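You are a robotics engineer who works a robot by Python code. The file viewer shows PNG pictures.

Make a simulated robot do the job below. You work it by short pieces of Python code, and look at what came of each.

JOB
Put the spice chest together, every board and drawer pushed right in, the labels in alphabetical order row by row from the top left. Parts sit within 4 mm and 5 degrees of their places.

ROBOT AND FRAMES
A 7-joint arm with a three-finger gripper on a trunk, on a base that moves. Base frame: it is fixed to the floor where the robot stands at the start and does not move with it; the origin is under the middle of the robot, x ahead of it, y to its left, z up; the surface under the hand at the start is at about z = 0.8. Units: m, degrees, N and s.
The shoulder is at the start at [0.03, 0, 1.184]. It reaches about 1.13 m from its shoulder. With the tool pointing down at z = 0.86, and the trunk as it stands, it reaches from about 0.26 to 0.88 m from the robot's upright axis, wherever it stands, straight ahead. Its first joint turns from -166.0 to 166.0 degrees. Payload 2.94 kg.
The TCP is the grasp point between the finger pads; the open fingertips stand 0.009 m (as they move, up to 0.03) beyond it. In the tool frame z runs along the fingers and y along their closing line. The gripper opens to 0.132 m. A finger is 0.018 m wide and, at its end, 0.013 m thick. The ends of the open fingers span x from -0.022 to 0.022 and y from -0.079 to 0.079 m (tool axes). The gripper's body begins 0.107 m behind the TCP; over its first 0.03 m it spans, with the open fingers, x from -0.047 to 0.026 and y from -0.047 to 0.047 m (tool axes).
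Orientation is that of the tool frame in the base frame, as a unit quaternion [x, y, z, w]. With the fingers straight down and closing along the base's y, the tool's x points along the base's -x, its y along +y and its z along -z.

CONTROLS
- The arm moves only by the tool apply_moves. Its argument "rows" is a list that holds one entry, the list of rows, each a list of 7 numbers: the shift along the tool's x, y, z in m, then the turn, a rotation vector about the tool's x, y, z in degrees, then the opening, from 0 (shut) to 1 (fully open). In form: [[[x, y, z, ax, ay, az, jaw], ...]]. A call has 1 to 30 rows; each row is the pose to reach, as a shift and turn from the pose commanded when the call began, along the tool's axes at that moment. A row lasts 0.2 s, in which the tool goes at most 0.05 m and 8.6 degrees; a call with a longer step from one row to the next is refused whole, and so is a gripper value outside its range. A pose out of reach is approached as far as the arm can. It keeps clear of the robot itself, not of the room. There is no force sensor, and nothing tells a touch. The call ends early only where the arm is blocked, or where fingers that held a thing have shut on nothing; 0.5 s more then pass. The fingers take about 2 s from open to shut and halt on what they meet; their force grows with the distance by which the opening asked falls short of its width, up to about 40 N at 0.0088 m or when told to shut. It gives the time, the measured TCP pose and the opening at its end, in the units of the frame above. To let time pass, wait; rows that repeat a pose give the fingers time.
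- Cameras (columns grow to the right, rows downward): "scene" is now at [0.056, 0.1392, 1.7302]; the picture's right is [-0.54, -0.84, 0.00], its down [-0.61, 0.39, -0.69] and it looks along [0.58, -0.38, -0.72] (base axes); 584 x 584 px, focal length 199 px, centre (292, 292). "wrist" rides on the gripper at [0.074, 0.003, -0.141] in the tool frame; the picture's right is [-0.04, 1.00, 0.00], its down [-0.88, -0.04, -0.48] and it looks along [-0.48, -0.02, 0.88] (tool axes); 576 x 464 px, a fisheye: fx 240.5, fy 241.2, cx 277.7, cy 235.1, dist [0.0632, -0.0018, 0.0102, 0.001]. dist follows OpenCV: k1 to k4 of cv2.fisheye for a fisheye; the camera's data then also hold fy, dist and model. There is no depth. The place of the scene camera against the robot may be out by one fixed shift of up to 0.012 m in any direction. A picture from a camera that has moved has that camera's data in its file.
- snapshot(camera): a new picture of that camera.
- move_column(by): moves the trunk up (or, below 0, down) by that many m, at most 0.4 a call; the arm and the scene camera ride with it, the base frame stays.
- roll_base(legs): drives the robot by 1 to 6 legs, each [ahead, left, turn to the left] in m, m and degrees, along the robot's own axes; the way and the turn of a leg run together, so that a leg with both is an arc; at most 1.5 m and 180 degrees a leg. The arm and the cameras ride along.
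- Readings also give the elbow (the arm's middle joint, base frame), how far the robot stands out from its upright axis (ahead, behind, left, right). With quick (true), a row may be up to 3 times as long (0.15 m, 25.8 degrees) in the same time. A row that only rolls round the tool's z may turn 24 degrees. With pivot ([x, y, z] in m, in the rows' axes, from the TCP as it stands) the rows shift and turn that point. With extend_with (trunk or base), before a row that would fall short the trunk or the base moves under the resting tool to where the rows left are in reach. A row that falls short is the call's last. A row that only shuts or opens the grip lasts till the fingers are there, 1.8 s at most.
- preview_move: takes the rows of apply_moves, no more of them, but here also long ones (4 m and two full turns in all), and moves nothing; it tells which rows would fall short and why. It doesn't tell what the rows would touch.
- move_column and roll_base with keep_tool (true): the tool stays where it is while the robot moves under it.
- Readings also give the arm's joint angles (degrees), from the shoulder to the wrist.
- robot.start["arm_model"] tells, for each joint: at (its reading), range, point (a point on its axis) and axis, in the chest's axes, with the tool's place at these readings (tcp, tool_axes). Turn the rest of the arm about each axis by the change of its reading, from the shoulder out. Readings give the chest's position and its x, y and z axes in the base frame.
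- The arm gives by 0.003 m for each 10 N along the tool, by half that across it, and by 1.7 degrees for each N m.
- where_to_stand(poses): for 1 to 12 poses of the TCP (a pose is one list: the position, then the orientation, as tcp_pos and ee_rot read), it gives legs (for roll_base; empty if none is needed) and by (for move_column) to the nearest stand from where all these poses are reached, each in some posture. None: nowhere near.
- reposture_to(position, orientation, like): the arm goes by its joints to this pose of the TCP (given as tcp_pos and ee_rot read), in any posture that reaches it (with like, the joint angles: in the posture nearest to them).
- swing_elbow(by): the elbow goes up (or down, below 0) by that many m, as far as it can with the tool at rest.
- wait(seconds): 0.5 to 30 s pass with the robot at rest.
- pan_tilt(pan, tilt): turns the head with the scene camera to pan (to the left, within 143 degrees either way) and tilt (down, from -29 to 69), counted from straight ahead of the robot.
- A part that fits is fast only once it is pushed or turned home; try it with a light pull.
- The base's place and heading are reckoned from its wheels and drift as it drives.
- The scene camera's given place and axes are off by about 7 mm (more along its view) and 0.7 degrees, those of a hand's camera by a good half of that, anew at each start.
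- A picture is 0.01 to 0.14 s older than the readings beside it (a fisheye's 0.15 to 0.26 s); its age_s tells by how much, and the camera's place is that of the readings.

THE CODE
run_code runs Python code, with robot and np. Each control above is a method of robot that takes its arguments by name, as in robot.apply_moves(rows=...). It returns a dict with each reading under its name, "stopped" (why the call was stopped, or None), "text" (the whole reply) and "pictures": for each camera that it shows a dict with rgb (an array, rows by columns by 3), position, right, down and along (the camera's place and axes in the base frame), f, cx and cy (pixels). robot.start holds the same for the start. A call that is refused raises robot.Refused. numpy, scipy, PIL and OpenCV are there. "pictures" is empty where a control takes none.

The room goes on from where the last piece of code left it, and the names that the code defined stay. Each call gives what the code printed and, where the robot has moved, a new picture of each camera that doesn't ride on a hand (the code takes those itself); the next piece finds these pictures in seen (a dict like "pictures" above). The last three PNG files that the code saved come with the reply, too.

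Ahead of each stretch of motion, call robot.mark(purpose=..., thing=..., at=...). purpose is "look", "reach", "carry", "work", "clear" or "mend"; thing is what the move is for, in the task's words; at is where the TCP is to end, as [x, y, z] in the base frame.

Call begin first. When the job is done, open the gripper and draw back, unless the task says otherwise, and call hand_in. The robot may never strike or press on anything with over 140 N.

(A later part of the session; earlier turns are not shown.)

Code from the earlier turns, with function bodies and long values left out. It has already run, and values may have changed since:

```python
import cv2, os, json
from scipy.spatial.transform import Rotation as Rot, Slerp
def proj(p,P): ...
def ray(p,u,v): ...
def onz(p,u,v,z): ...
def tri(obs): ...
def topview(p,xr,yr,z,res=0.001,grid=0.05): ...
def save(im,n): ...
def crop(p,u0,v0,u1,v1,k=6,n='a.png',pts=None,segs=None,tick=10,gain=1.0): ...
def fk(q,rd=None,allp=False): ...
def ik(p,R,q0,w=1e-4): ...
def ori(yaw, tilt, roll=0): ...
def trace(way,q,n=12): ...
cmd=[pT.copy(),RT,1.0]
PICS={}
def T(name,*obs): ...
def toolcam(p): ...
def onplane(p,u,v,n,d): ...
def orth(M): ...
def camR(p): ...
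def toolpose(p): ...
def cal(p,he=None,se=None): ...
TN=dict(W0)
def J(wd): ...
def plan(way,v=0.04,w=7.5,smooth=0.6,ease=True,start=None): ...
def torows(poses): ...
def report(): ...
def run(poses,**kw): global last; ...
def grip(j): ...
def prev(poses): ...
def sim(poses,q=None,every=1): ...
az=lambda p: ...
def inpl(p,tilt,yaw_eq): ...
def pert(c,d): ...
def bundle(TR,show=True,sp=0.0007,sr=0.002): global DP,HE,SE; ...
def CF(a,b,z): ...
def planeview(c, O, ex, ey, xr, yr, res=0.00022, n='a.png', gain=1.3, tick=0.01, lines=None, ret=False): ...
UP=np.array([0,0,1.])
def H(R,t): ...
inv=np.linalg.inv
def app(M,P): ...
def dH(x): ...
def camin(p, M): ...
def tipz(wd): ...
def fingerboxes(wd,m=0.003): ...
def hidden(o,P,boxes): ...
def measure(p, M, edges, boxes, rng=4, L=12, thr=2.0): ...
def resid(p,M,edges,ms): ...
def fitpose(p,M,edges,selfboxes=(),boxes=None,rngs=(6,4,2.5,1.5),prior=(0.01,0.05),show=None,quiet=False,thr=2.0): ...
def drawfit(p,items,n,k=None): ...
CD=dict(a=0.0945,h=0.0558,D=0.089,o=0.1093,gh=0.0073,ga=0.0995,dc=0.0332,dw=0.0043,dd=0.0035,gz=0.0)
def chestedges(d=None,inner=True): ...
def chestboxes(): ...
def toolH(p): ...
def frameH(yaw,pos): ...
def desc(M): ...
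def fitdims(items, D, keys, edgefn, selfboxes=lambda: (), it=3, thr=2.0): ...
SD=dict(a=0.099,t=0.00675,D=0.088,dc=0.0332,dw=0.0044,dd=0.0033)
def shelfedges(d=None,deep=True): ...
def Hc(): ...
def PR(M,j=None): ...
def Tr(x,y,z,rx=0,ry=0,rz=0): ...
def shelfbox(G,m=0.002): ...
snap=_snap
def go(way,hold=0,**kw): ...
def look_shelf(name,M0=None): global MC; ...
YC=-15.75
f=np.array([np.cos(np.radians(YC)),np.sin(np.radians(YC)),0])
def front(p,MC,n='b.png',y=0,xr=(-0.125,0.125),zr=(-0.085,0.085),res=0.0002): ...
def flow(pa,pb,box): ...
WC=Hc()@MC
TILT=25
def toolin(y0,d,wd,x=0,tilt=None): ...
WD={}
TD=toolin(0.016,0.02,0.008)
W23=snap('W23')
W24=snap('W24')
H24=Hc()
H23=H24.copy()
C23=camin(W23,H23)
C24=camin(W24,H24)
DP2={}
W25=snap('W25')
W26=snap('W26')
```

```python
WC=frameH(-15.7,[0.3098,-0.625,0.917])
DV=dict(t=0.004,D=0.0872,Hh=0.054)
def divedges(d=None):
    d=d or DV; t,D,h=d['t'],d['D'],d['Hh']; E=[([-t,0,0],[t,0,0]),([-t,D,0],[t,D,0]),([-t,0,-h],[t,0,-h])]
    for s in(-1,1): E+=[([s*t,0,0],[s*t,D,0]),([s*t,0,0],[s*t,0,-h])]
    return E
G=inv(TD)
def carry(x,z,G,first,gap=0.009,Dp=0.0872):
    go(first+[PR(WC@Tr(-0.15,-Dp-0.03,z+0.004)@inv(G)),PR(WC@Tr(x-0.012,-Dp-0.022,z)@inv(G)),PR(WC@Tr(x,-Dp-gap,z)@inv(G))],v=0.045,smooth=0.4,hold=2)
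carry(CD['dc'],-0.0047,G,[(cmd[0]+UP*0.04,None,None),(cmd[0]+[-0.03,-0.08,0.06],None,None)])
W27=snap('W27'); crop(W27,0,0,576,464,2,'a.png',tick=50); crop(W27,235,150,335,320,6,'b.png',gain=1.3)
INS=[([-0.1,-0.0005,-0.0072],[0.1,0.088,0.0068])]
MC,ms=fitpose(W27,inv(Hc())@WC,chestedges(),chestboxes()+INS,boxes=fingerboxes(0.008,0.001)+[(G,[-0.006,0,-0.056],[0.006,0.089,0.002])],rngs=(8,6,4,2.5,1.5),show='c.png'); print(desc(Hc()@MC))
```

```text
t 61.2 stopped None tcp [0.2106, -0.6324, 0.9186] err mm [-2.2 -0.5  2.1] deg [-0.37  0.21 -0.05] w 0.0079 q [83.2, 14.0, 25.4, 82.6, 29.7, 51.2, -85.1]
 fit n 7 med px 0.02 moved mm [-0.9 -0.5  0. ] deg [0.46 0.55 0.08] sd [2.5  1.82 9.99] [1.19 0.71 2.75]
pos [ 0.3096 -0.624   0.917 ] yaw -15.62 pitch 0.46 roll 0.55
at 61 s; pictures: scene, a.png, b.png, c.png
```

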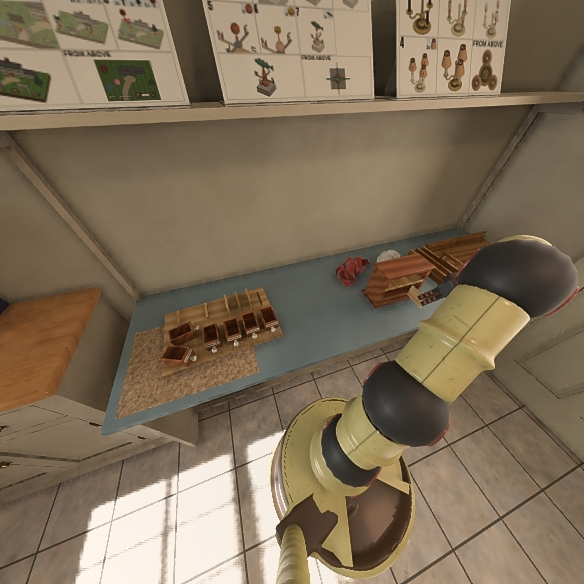

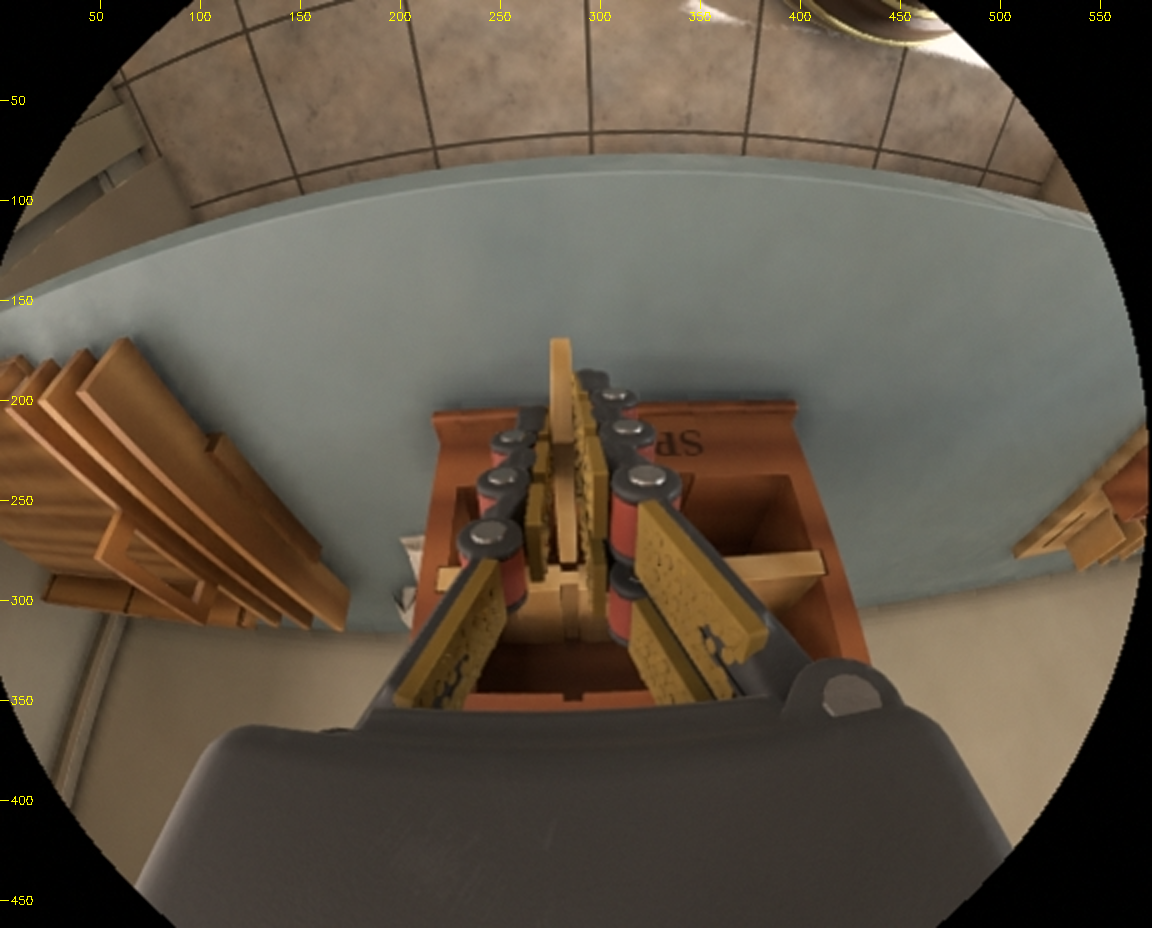

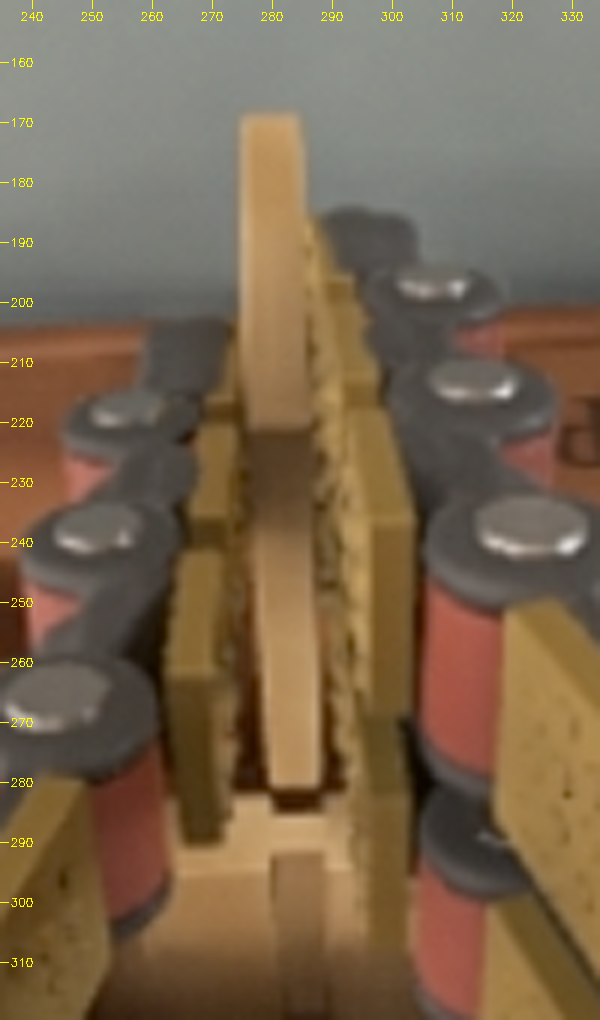

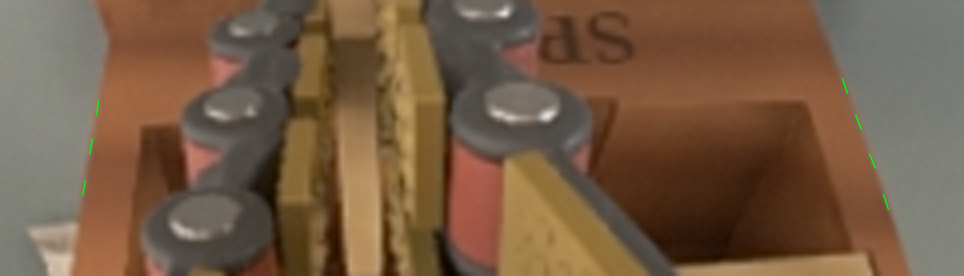

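```python
BODY=np.zeros((464,576),np.uint8)
cv2.fillPoly(BODY,[np.array([(60,463),(100,372),(112,360),(150,358),(183,350),(290,352),(388,345),(398,331),(418,325),(440,333),(452,350),(475,360),(512,425),(500,463)],np.int32)],1)
def fingerboxes(wd,m=0.001):
    t=tipz(wd); h=wd/2; I=np.eye(4); B=[]
    for s,xw in((-1,0.0095+m),(1,0.0225+m)):
        ys=sorted([s*(h-0.0005),s*(h+0.013+m)]); B.append((I,[-xw,ys[0],t-0.02],[xw,ys[1],t+m]))
        ys=sorted([s*(h+0.0005),s*(h+0.020+m)]); B.append((I,[-xw,ys[0],t-0.085],[xw,ys[1],t-0.016]))
        a=np.array([0,s*0.036,-0.110]); b=np.array([0,s*(h+0.016),t-0.079]); z=(b-a)/np.linalg.norm(b-a); y=np.cross(z,[1,0,0])
        ys=sorted([-s*0.013,s*0.008]); B.append((H(np.stack([[1,0,0],y,z],1),a),[-xw,ys[0],0],[xw,ys[1],0.058]))
    return B
_hidden=hidden
def hidden(o,P,boxes):
    uv=np.clip(np.round(proj(camin(TN,np.eye(4)),P)).astype(int),0,[575,463])
    return _hidden(o,P,boxes)|(BODY[uv[:,1],uv[:,0]]>0)
SH=np.array([0.0002,-0.0003,-0.0003])
def allchest(d=None):
    E=[e for e in chestedges(d) if not(abs(e[0][2]-CD['gz'])<0.008 and abs(e[1][2]-CD['gz'])<0.008)]
    return E+[(np.array(a)+SH,np.array(b)+SH) for a,b in shelfedges()]
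INS=[([-0.097,0.0003,-0.0066],[0.097,0.088,0.006])]
def fitchest(p,held=(),show='a.png',M0=None,pr=(0.01,0.006)):
    M,ms=fitpose(p,inv(Hc())@WC if M0 is None else M0,allchest(),chestboxes()+INS,boxes=fingerboxes(p['width'])+list(held),rngs=(7,5,3.5,2.5,1.5),show=show,prior=pr); print('chest/cmd',desc(Hc()@M)); return M
def divbox(G): return [(G,[-0.0055,0,-0.056],[0.0055,0.089,0.001])]
MC=fitchest(W27,divbox(G))
its=[[W27,G,[]]]
g,ms=fitpose(W27,G,divedges(),boxes=[],prior=[0.003,0.002,0.002,0.005,0.03,0.03],rngs=(3,2,1.5),show='b.png',thr=1.0)
for n,v in(('front top',(0,0,0)),('far top',(0,DV['D'],0)),('far bottom',(0,DV['D'],-DV['Hh']))): print(n,desc(inv(MC)@g@Tr(*v)))
print(np.round(resid(W27,g,divedges(),ms),2))
c=camin(W27,inv(G))
print(c['position'],[onplane(c,u,v,[0,1,0],y) for u,v,y in[(280,168.7,0),(281,221,0),(284,281,0.0872)]])
```

```text
fit n 29 med px 0.08 moved mm [-0.6 -0.1 -0.1] deg [0.15 0.45 0.43] sd [0.32 0.32 0.17] [0.28 0.15 0.35]
chest/cmd pos [ 0.3098 -0.6243  0.9169] yaw -15.27 pitch 0.15 roll 0.44
 fit n 20 med px 0.15 moved mm [ 0.3 -1.1  1.1] deg [ 0.09  0.25 -0.11] sd [0.19 0.65 0.59] [0.2  0.35 0.2 ]
front top pos [ 0.0331 -0.0974 -0.003 ] yaw 89.46 pitch -0.06 roll -0.20
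far top pos [ 0.034  -0.0102 -0.0031] yaw 89.46 pitch -0.06 roll -0.20
far bottom pos [ 0.0341 -0.0103 -0.0571] yaw 89.46 pitch -0.06 roll -0.20
[-0.05  0.05  0.08 -1.05 -0.24  0.05  0.16 -0.63 -0.21 -0.48 -0.09 -1.49  0.18 -0.04 -0.02  0.01 -0.02  0.31  0.23  0.15]
[-0.0006 -0.1196  0.0998] [array([-0.0001,  0.    , -0.0539]), array([0.0004, 0.    , 0.0003]), array([0.0001, 0.0872, 0.0011])]
at 61 s; pictures: a.png, b.png
```

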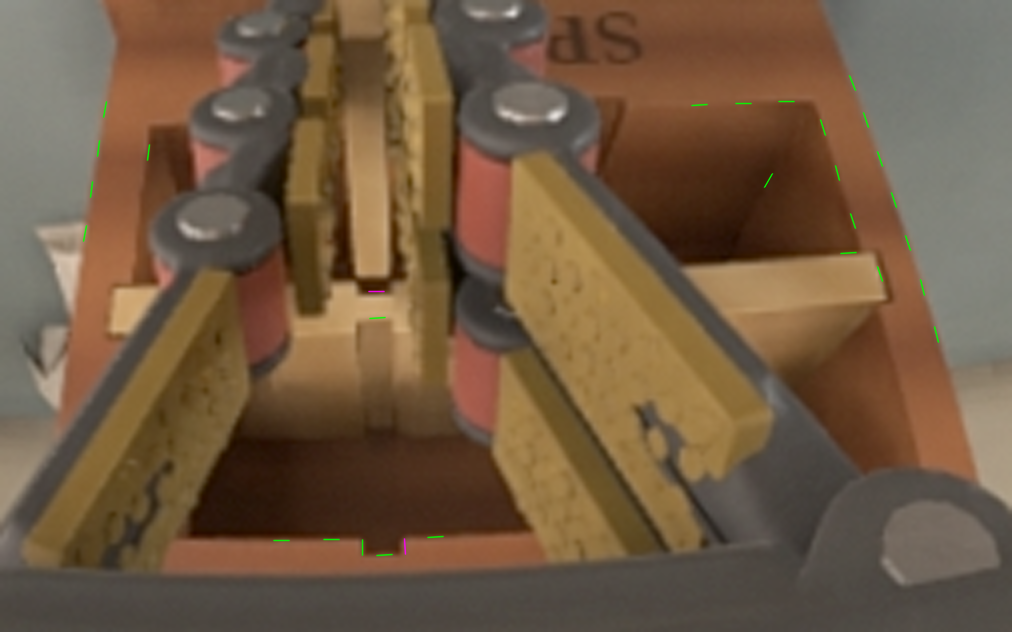

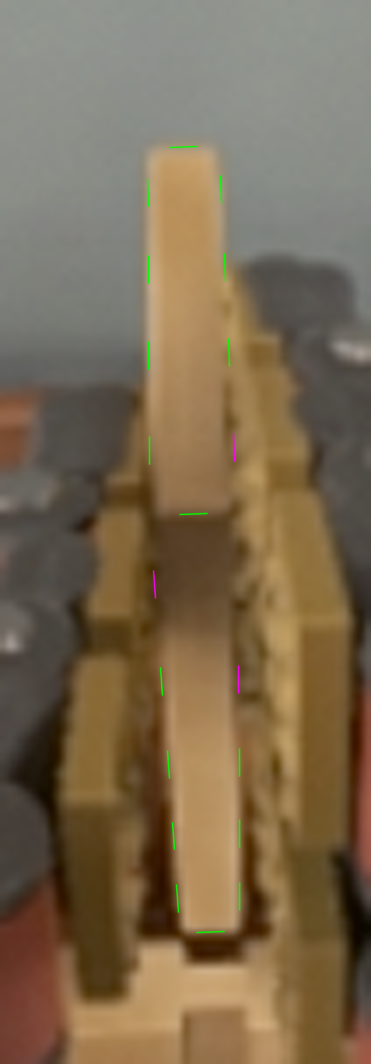

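```python
MASK8=BODY.copy()
cv2.fillPoly(MASK8,[np.array(q,np.int32) for q in([(256,201),(274,201),(273,291),(264,293),(263,306),(254,310),(237,354),(193,356),(230,285),(226,264),(238,254),(236,235),(245,227),(244,214),(256,211)],[(286,183),(306,184),(307,191),(321,195),(321,207),(330,212),(329,229),(343,237),(343,256),(416,327),(392,350),(343,352),(321,319),(318,325),(304,320),(294,310),(291,260)])],1)
MASK=[BODY]
def hidden(o,P,boxes):
    uv=np.clip(np.round(proj(camin(TN,np.eye(4)),P)).astype(int),0,[575,463])
    return _hidden(o,P,boxes)|(MASK[0][uv[:,1],uv[:,0]]>0)
_allchest=allchest
def allchest(d=None):
    E=_allchest(d); t=SD['t']
    for s in(-1,1):
        for v in(-1,1): x=s*SD['dc']+v*SD['dw']; E.append((SH+[x,0,t],SH+[x,0.06,t]))
        E.append((np.array([s*CD['a'],0,t+SH[2]]),np.array([s*CD['a'],0.08,t+SH[2]])))
    return E+XE
XE=[]
def fitchest(p,held=(),show='a.png',M0=None,pr=(0.01,0.005),mask=None):
    MASK[0]=BODY if mask is None else mask
    M,ms=fitpose(p,inv(Hc())@WC if M0 is None else M0,allchest(),chestboxes()+INS,boxes=(fingerboxes(p['width'],-0.0005) if mask is None else [])+list(held),rngs=(7,5,3.5,2.5,1.5),show=show,prior=pr); MASK[0]=BODY; print('chest/cmd',desc(Hc()@M)); return M
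DV.update(Hh=0.0544,D=0.0873)
def look_div(name=None,p=None):
    global MC,g
    p=p or snap(name)
    g,ms=fitpose(p,inv(TD),divedges(),boxes=[],prior=[0.003,0.0015,0.0015,0.005,0.03,0.03],rngs=(4,3,2,1.5),thr=1.0)
    MC=fitchest(p,divbox(g),mask=MASK8)
    for n,v in(('front top',(0,0,0)),('far top',(0,DV['D'],0)),('far bottom',(0,DV['D'],-DV['Hh']))): print(n,desc(inv(MC)@g@Tr(*v)))
    return p
p=look_div(p=W27); front(p,MC,xr=(0.013,0.053),zr=(-0.025,0.015),res=0.00005)
```

```text
fit n 20 med px 0.18 moved mm [ 0.4 -0.5  0.7] deg [ 0.15  0.28 -0.1 ] sd [0.19 0.63 0.57] [0.22 0.35 0.21]
 fit n 57 med px 0.14 moved mm [-0.1 -0.5  0.2] deg [0.75 0.7  0.74] sd [0.28 0.26 0.12] [0.25 0.1  0.3 ]
chest/cmd pos [ 0.3094 -0.6247  0.9172] yaw -14.97 pitch 0.76 roll 0.70
front top pos [ 0.0322 -0.0967 -0.0026] yaw 89.16 pitch -0.60 roll -0.43
far top pos [ 0.0334 -0.0094 -0.0035] yaw 89.16 pitch -0.60 roll -0.43
far bottom pos [ 0.0338 -0.01   -0.0579] yaw 89.16 pitch -0.60 roll -0.43
at 61 s; pictures: a.png, b.png
```

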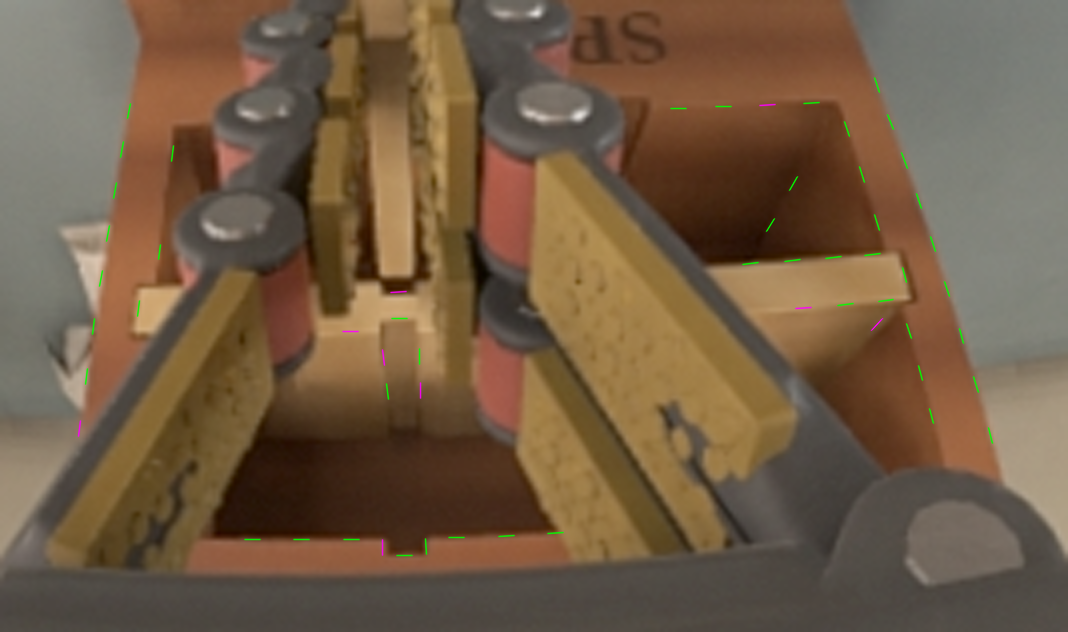

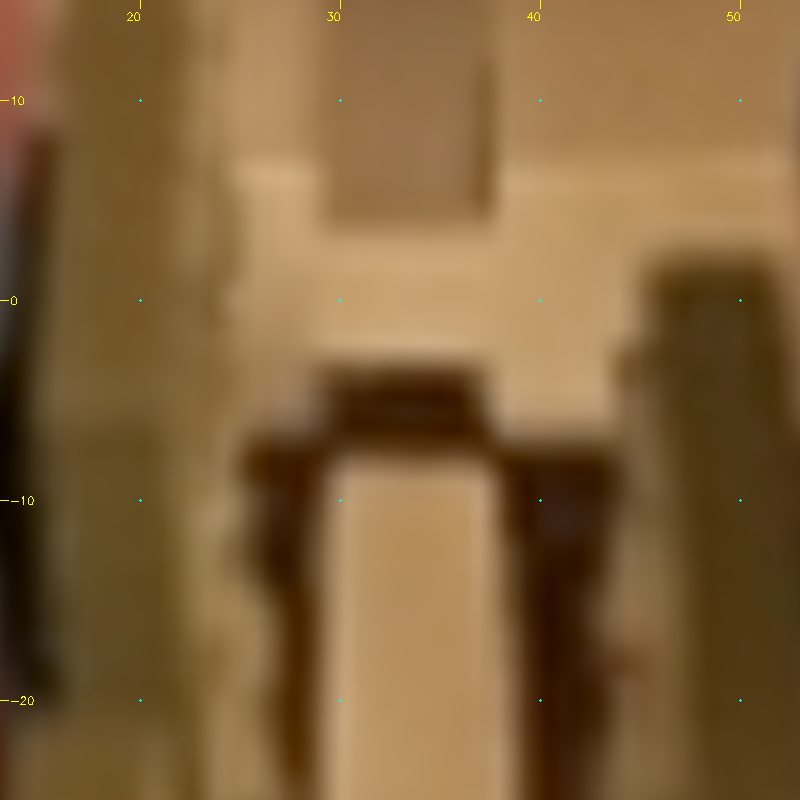

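```python
fitchest.__defaults__=((),'a.png',None,(0.01,0.002),None)
p=look_div(p=W27)
def enter_div(x,z,depth=0.008):
    global WL,GL
    WL=Hc()@MC; GL=g@Tr(0,DV['D'],0)
    W=lambda y,dz:PR(WL@Tr(x,y,z+dz)@inv(GL))
    go([W(-0.0035,0.0014),W(0.002,-0.001),W(depth,-0.0005)],v=0.003,smooth=0,hold=2)
enter_div(0.0330,-0.0044,0.006)
p=look_div('W28'); front(p,MC,xr=(0.003,0.063),zr=(-0.035,0.015),res=0.00006)
```

```text
fit n 20 med px 0.18 moved mm [ 0.4 -0.5  0.7] deg [ 0.15  0.28 -0.1 ] sd [0.19 0.63 0.57] [0.22 0.35 0.21]
 fit n 57 med px 0.15 moved mm [-0.7 -0.7  0.2] deg [0.49 0.57 0.1 ] sd [0.18 0.23 0.11] [0.25 0.09 0.17]
chest/cmd pos [ 0.3093 -0.6241  0.9172] yaw -15.60 pitch 0.49 roll 0.57
front top pos [ 0.0338 -0.0961 -0.0031] yaw 89.80 pitch -0.34 roll -0.30
far top pos [ 0.0341 -0.0088 -0.0036] yaw 89.80 pitch -0.34 roll -0.30
far bottom pos [ 0.0344 -0.0091 -0.058 ] yaw 89.80 pitch -0.34 roll -0.30
t 63.2 stopped None tcp [0.2253, -0.6357, 0.917] err mm [-2.  -0.7  2.1] deg [-0.33  0.24 -0.42] w 0.0079 q [82.0, 14.8, 25.3, 81.9, 30.1, 51.0, -83.9]
 fit n 21 med px 0.19 moved mm [ 0.1  0.3 -0.1] deg [-0.08 -0.16 -0.45] sd [0.19 0.64 0.58] [0.21 0.35 0.22]
 fit n 68 med px 0.22 moved mm [-0.7 -0.7 -0.3] deg [0.31 0.44 0.51] sd [0.2  0.22 0.11] [0.21 0.09 0.24]
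chest/cmd pos [ 0.3094 -0.6242  0.9167] yaw -15.19 pitch 0.31 roll 0.44
front top pos [ 0.032  -0.0808 -0.0055] yaw 89.24 pitch -0.05 roll -0.31
far top pos [ 0.0332  0.0065 -0.0056] yaw 89.24 pitch -0.05 roll -0.31
far bottom pos [ 0.0335  0.0065 -0.06  ] yaw 89.24 pitch -0.05 roll -0.31
at 63 s; pictures: scene, a.png, b.png
```

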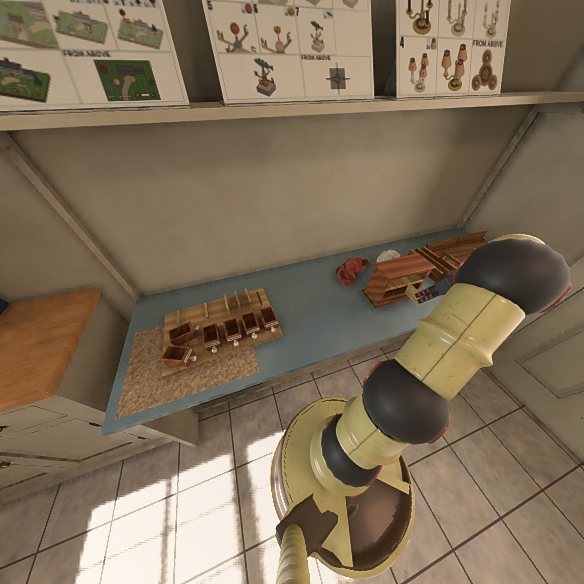

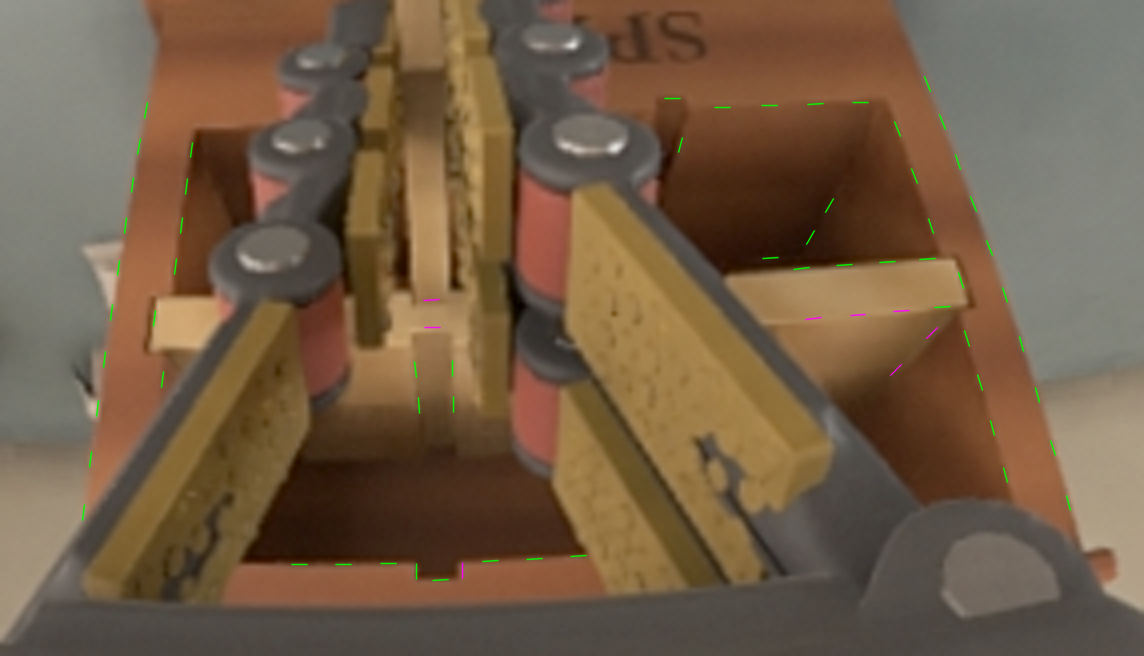

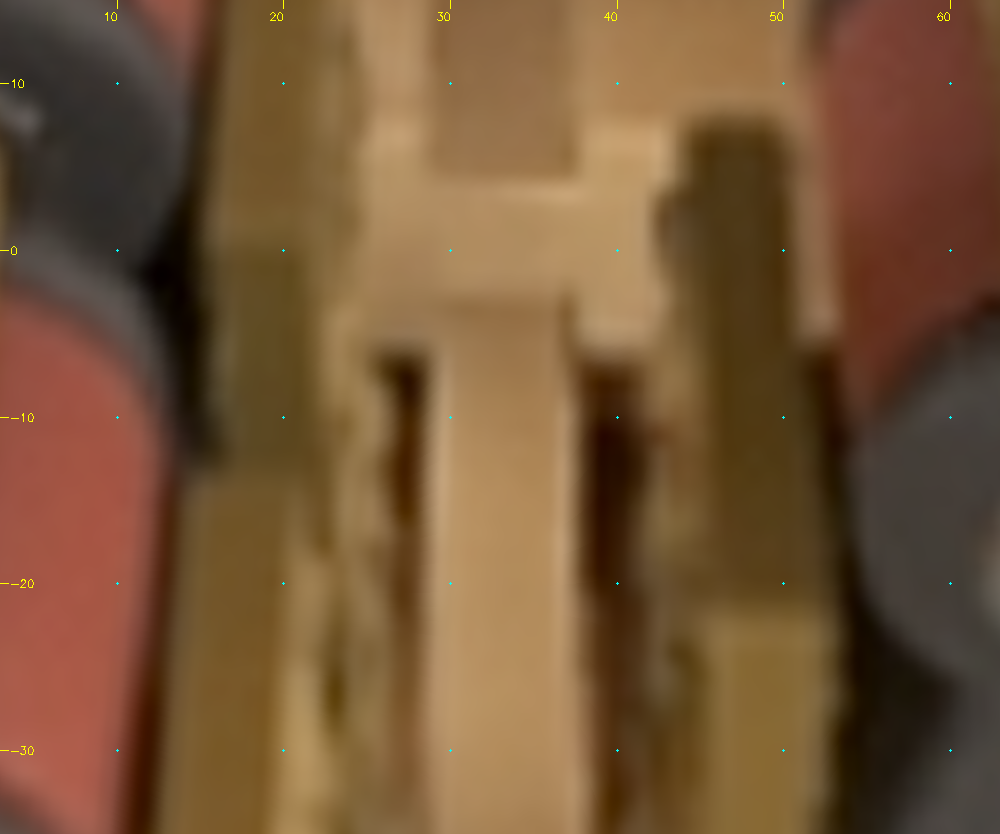

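```python
def pusher(wd,yoff=0.003):
    # frame at the leading fingertip corner, axes as the chest's
    R=ori(90,TILT); return H(R.inv(),[-0.022,wd/2+yoff,tipz(wd)])
def slide_and_push(x,z,stop=-0.003):
    robot.mark(purpose='work',thing='divider board',at=(WL@Tr(x,0,z-0.026)@inv(pusher(0.018)))[:3,3].tolist())
    go([(cmd[0]+f*0.043,None,None)],v=0.015)
    grip(J(0.018))
    WP=frameH(YC,WL[:3,3]); P=lambda y,dx=0,dz=0:PR(WP@Tr(x+dx,y,z-0.026+dz)@inv(pusher(0.018)))
    go([(cmd[0]-f*0.043-UP*0.008,None,None),P(-0.046),P(-0.04)],v=0.02,smooth=0.15)
    go([P(stop)],v=0.012,hold=2); return P
YC=-15.65; f=np.array([np.cos(np.radians(YC)),np.sin(np.radians(YC)),0]); l=np.array([-f[1],f[0],0])
Pp=slide_and_push(0.033,-0.005)
p=snap('W29'); MC=fitchest(p); print('pusher',desc(inv(MC)@pusher(0.018))); crop(p,180,150,450,360,4,'b.png',tick=20,gain=1.3)
```

```text
t 64.4 stopped None tcp [0.2676, -0.6476, 0.917] err mm [-1.1 -1.   2.1] deg [-0.25  0.23 -0.28] w 0.0079 q [78.4, 17.7, 24.1, 78.6, 29.2, 50.9, -79.6]
t 65.1 stopped None tcp [0.2676, -0.6479, 0.9171] err mm [-1.1 -1.3  2.2] deg [-0.23  0.34 -0.28] w 0.0181 q [78.3, 17.8, 24.1, 78.5, 29.0, 51.0, -79.4]
t 66.6 stopped None tcp [0.2273, -0.6487, 0.9044] err mm [-0.8 -0.6  2.1] deg [-0.27  0.08 -0.08] w 0.0175 q [81.8, 16.9, 25.3, 79.9, 29.8, 50.7, -83.8]
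t 68.1 stopped None tcp [0.2617, -0.6579, 0.9033] err mm [-2.   0.1  1. ] deg [-0.23  0.19 -0.19] w 0.0178 q [78.9, 19.3, 24.4, 77.3, 29.1, 50.4, -80.4]
 fit n 74 med px 0.22 moved mm [-0.   0.6 -0.5] deg [ 0.09 -0.09  0.06] sd [0.14 0.14 0.14] [0.11 0.08 0.11]
chest/cmd pos [ 0.3104 -0.6251  0.9165] yaw -15.64 pitch 0.09 roll -0.09
pusher pos [ 0.0322 -0.0044 -0.0303] yaw 89.99 pitch -0.09 roll 0.09
at 68 s; pictures: scene, a.png, b.png
```

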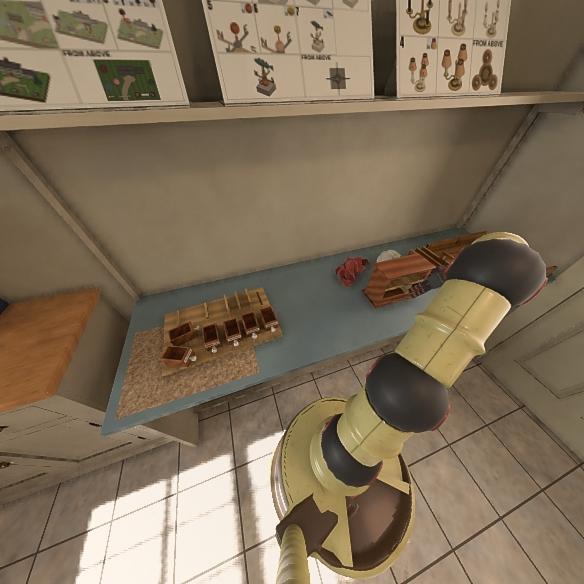

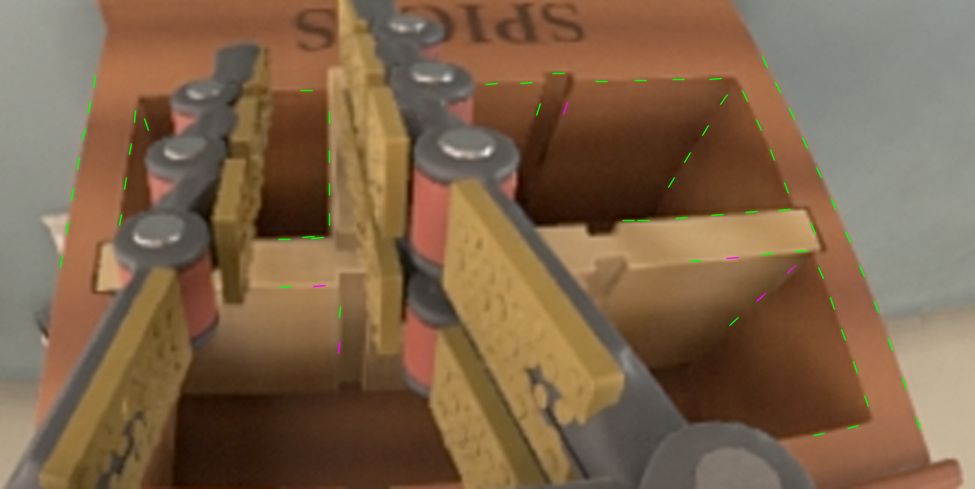

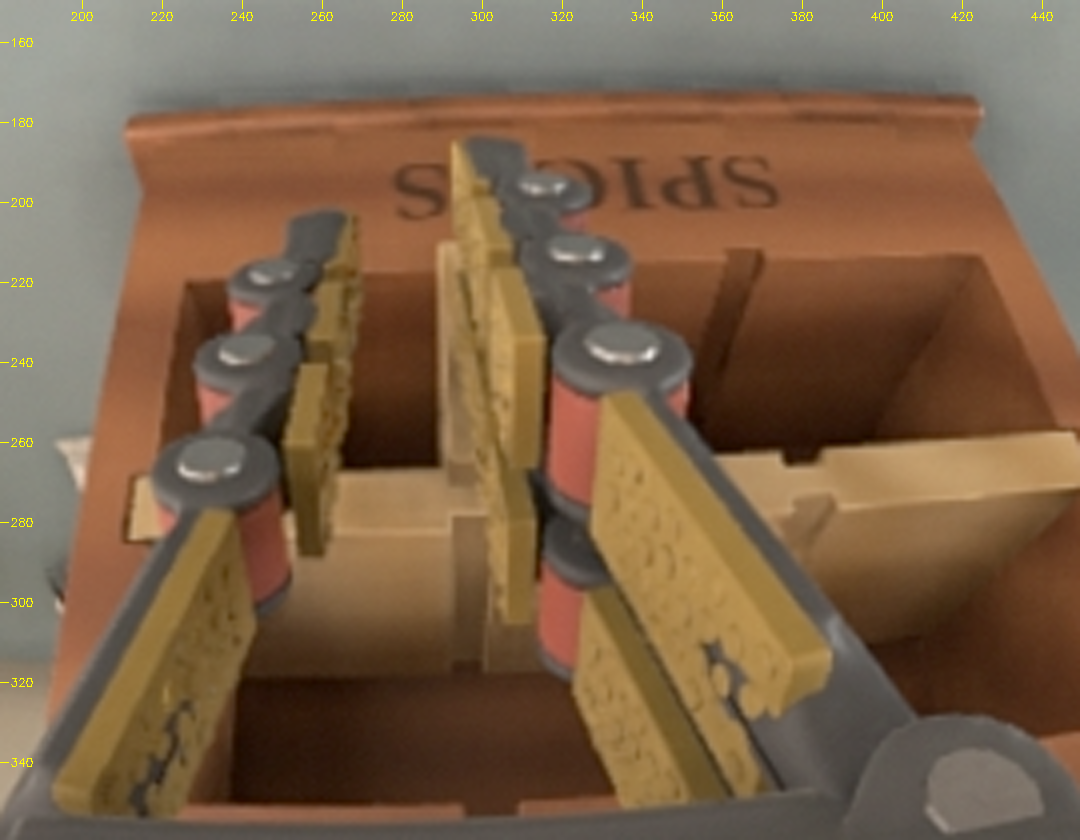

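```python
print(onplane(camin(p,inv(MC)),291.5,210,[0,0,1],-0.0597))
go([(cmd[0]+f*0.0062,None,None)],v=0.004,hold=2)
p=snap('W30'); MC=fitchest(p); print('pusher',desc(inv(MC)@pusher(0.018))); front(p,MC,xr=(-0.05,0.07),zr=(-0.07,0.02),res=0.0001)
```

```text
[ 0.0355 -0.0054 -0.0597]
t 69.2 stopped None tcp [0.2685, -0.6588, 0.904] err mm [-1.2  0.9  1.7] deg [-0.23  0.19 -0.19] w 0.0176 q [78.4, 19.6, 24.3, 77.0, 28.9, 50.3, -79.7]
 fit n 80 med px 0.15 moved mm [ 1.3  0.1 -1.2] deg [0.43 0.19 0.28] sd [0.16 0.12 0.09] [0.11 0.07 0.14]
chest/cmd pos [ 0.3096 -0.6262  0.9158] yaw -15.42 pitch 0.43 roll 0.19
pusher pos [ 0.0311  0.0021 -0.0296] yaw 89.77 pitch -0.43 roll -0.19
at 69 s; pictures: scene, a.png, b.png
```

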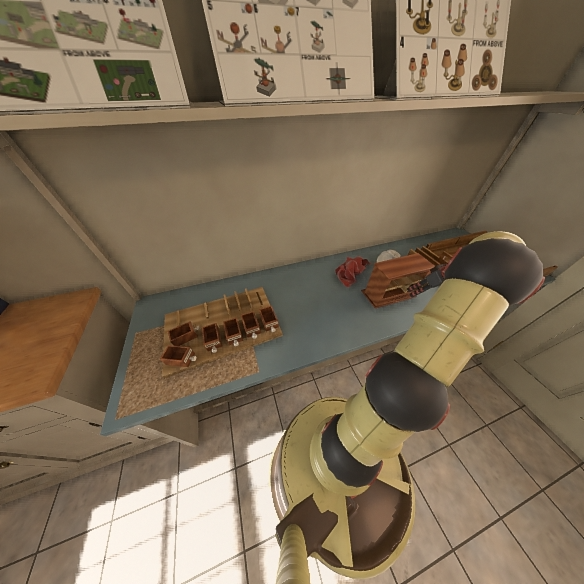

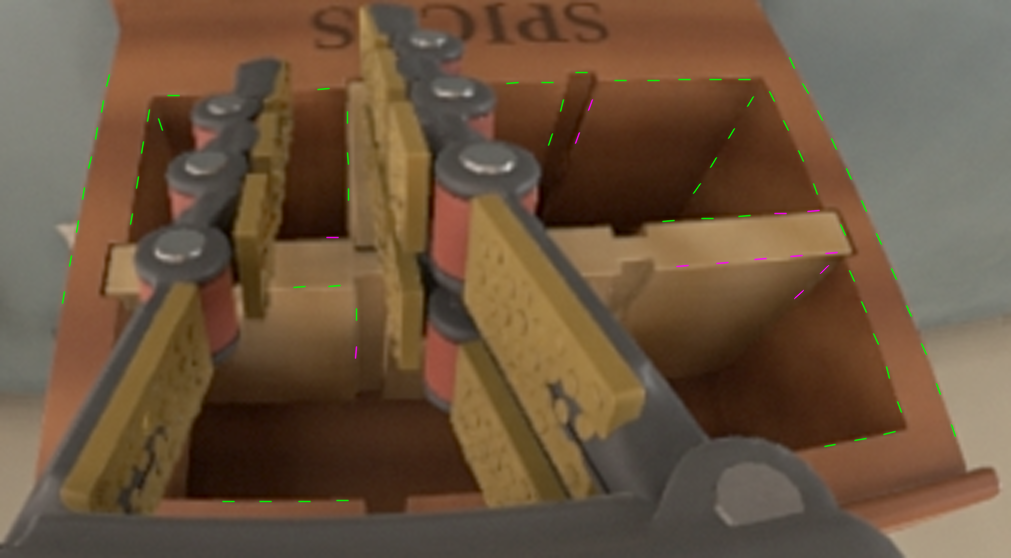

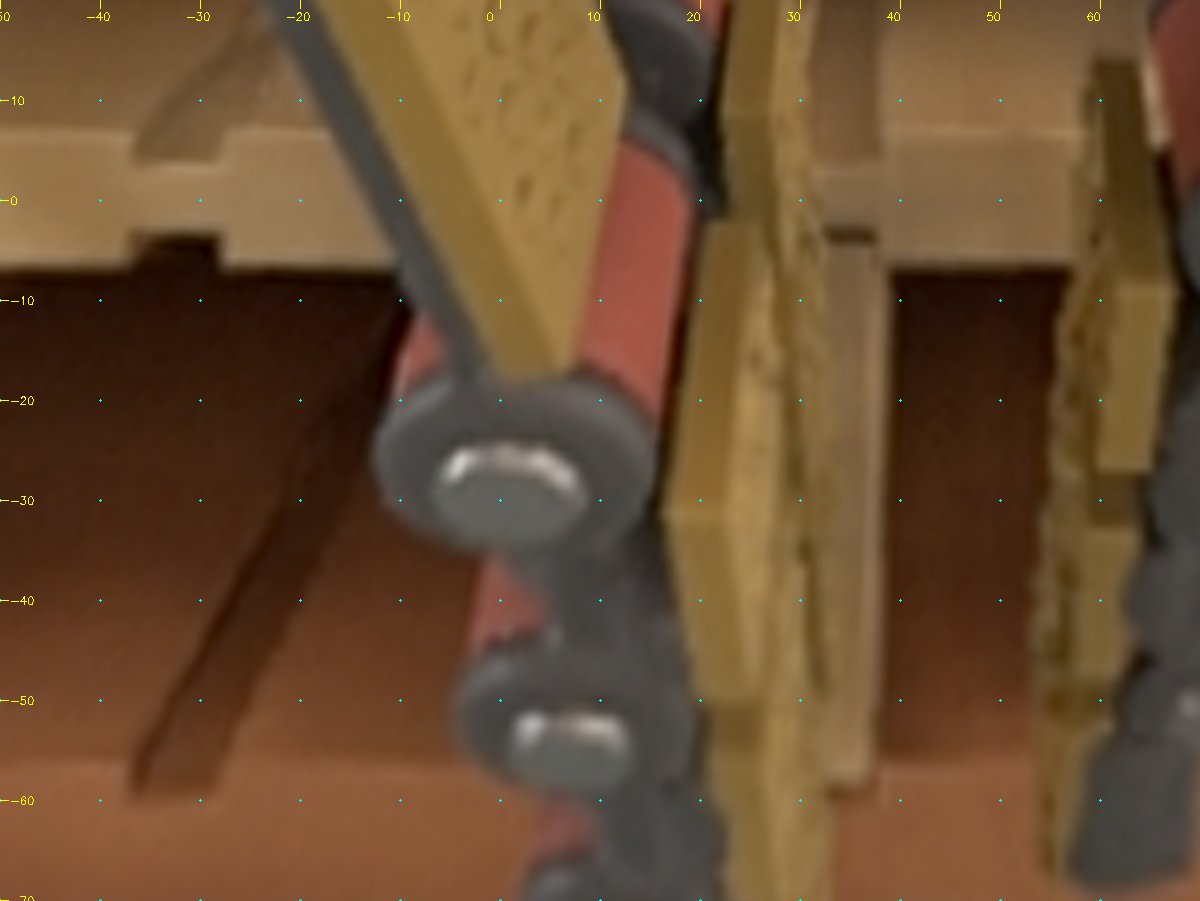

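```python
go([(cmd[0]+f*0.002,None,None)],v=0.004,hold=2)
p=snap('W31'); MC=fitchest(p); print('pusher',desc(inv(MC)@pusher(0.018))); front(p,MC,xr=(-0.05,0.07),zr=(-0.07,0.02),res=0.0001)
print(flow(PICS['W29'],PICS['W30'],(335,165,440,210)),flow(PICS['W30'],p,(335,165,440,210)))
```

```text
t 69.9 stopped None tcp [0.2689, -0.6587, 0.904] err mm [-2.7  1.6  1.7] deg [-0.24  0.33 -0.07] w 0.0176 q [78.3, 19.7, 24.3, 76.9, 28.8, 50.4, -79.5]
 fit n 79 med px 0.2 moved mm [ 1.   1.8 -1.3] deg [0.41 0.13 0.24] sd [0.22 0.14 0.09] [0.12 0.07 0.19]
chest/cmd pos [ 0.3113 -0.6265  0.9157] yaw -15.46 pitch 0.41 roll 0.13
pusher pos [ 0.0313  0.0024 -0.0295] yaw 89.81 pitch -0.41 roll -0.13
[ 0.6551 -5.1471] [ 0.1563 -0.2339]
at 70 s; pictures: scene, a.png, b.png
```

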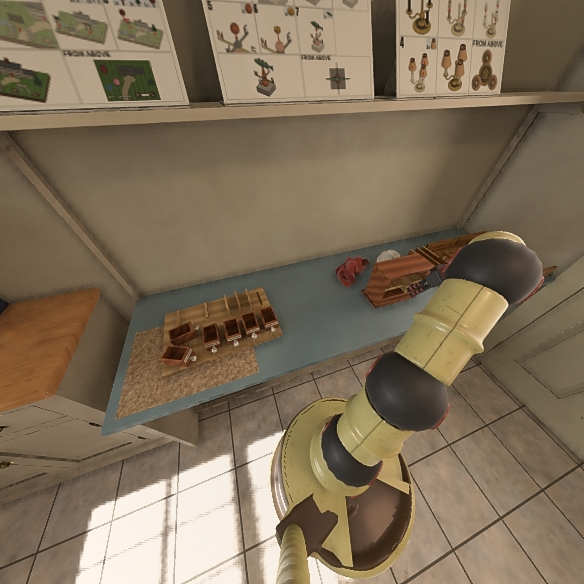

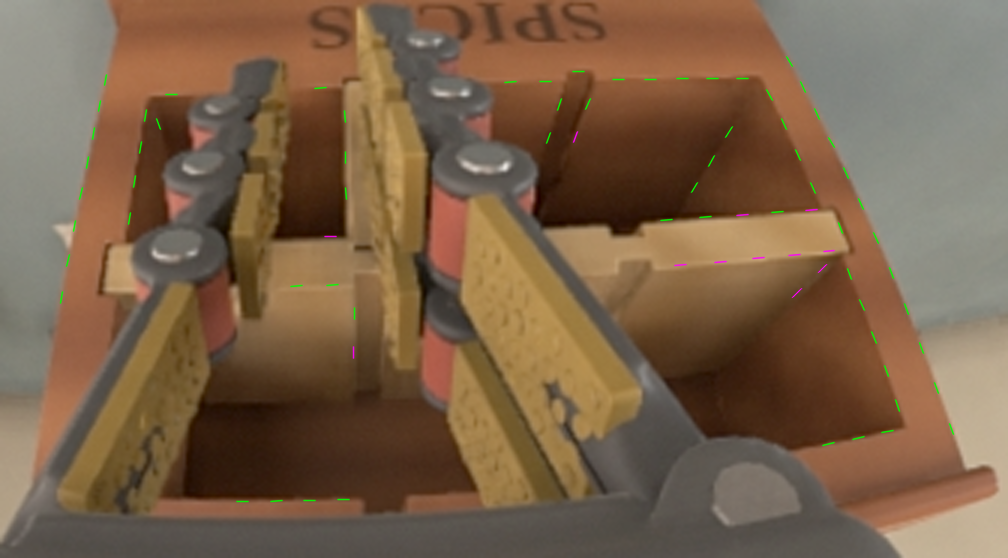

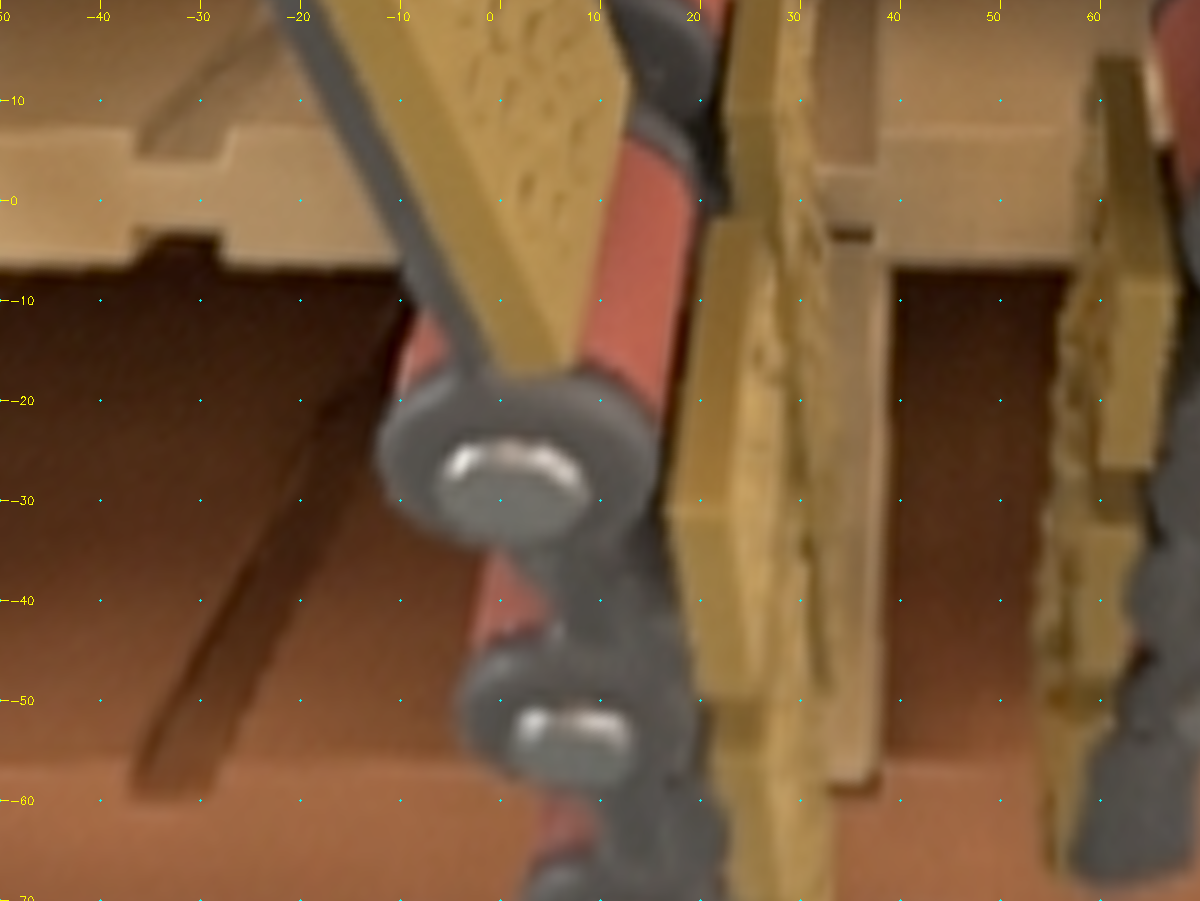

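```python
SH=np.array([0.0006,0.0008,-0.0002]); INS=[([-0.097,0.0014,-0.0065],[0.097,0.088,0.006])]
def add_div(x,lower):
    z0,z1=(-0.0597,-0.0053) if lower else (0.0034,0.0578)
    INS.append(([x-0.0055,0.0,z0-0.001],[x+0.0055,0.088,z1+0.0025]))
add_div(0.033,True)
def to_tray(pre,j,thing,at,back=0.035,via=(-0.03,-0.05,0.03)):
    robot.mark(purpose='reach',thing=thing,at=list(map(float,at)))
    loc=inv(WC)@Hc(); y=loc[1,3]-back; z=max(loc[2,3],0.0)
    go([(cmd[0]-f*back*0.8+l*0.003,None,None),(app(WC,[-0.17,y-0.01,z+0.01]),None,j),(pre[:3,3]+via,Rot.from_matrix(pre[:3,:3]),j),PR(pre,j)],v=0.045,smooth=0.4,hold=2)
def see_div(k,name):
    p=snap(name); E=[e for e in divedges(dict(DV,Hh=0.035)) if not(e[0][2]<0 and e[1][2]<0)]
    M,ms=fitpose(p,inv(Hc())@WD[k],E,boxes=[],prior=[0.003,0.002,0.0005,0.001,0.02,0.02],rngs=(4,3,2,1.5),thr=1.0,show='a.png'); print(desc(Hc()@M)); crop(p,0,0,576,464,2,'b.png',tick=50); return Hc()@M
k='3'; to_tray(WD[k]@TD@Tr(0,0,-0.04),J(0.024),'divider board',(WD[k]@TD)[:3,3]); Wn=see_div(k,'W32')
```

```text
t 74.9 stopped None tcp [0.6364, -0.0234, 0.9021] err mm [-1.7 -0.6 -2.4] deg [-0.1  0.2  0. ] w 0.0224 q [0.3, 1.9, 26.7, 101.7, -10.5, 25.4, 18.9]
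 fit n 15 med px 0.19 moved mm [ 1.2 -0.2  0.2] deg [ 0.01 -1.01 -0.23] sd [0.21 0.78 0.54] [0.06 0.67 0.27]
pos [ 0.6497 -0.0261  0.8642] yaw -10.83 pitch 0.01 roll -1.01
at 75 s; pictures: scene, a.png, b.png
```

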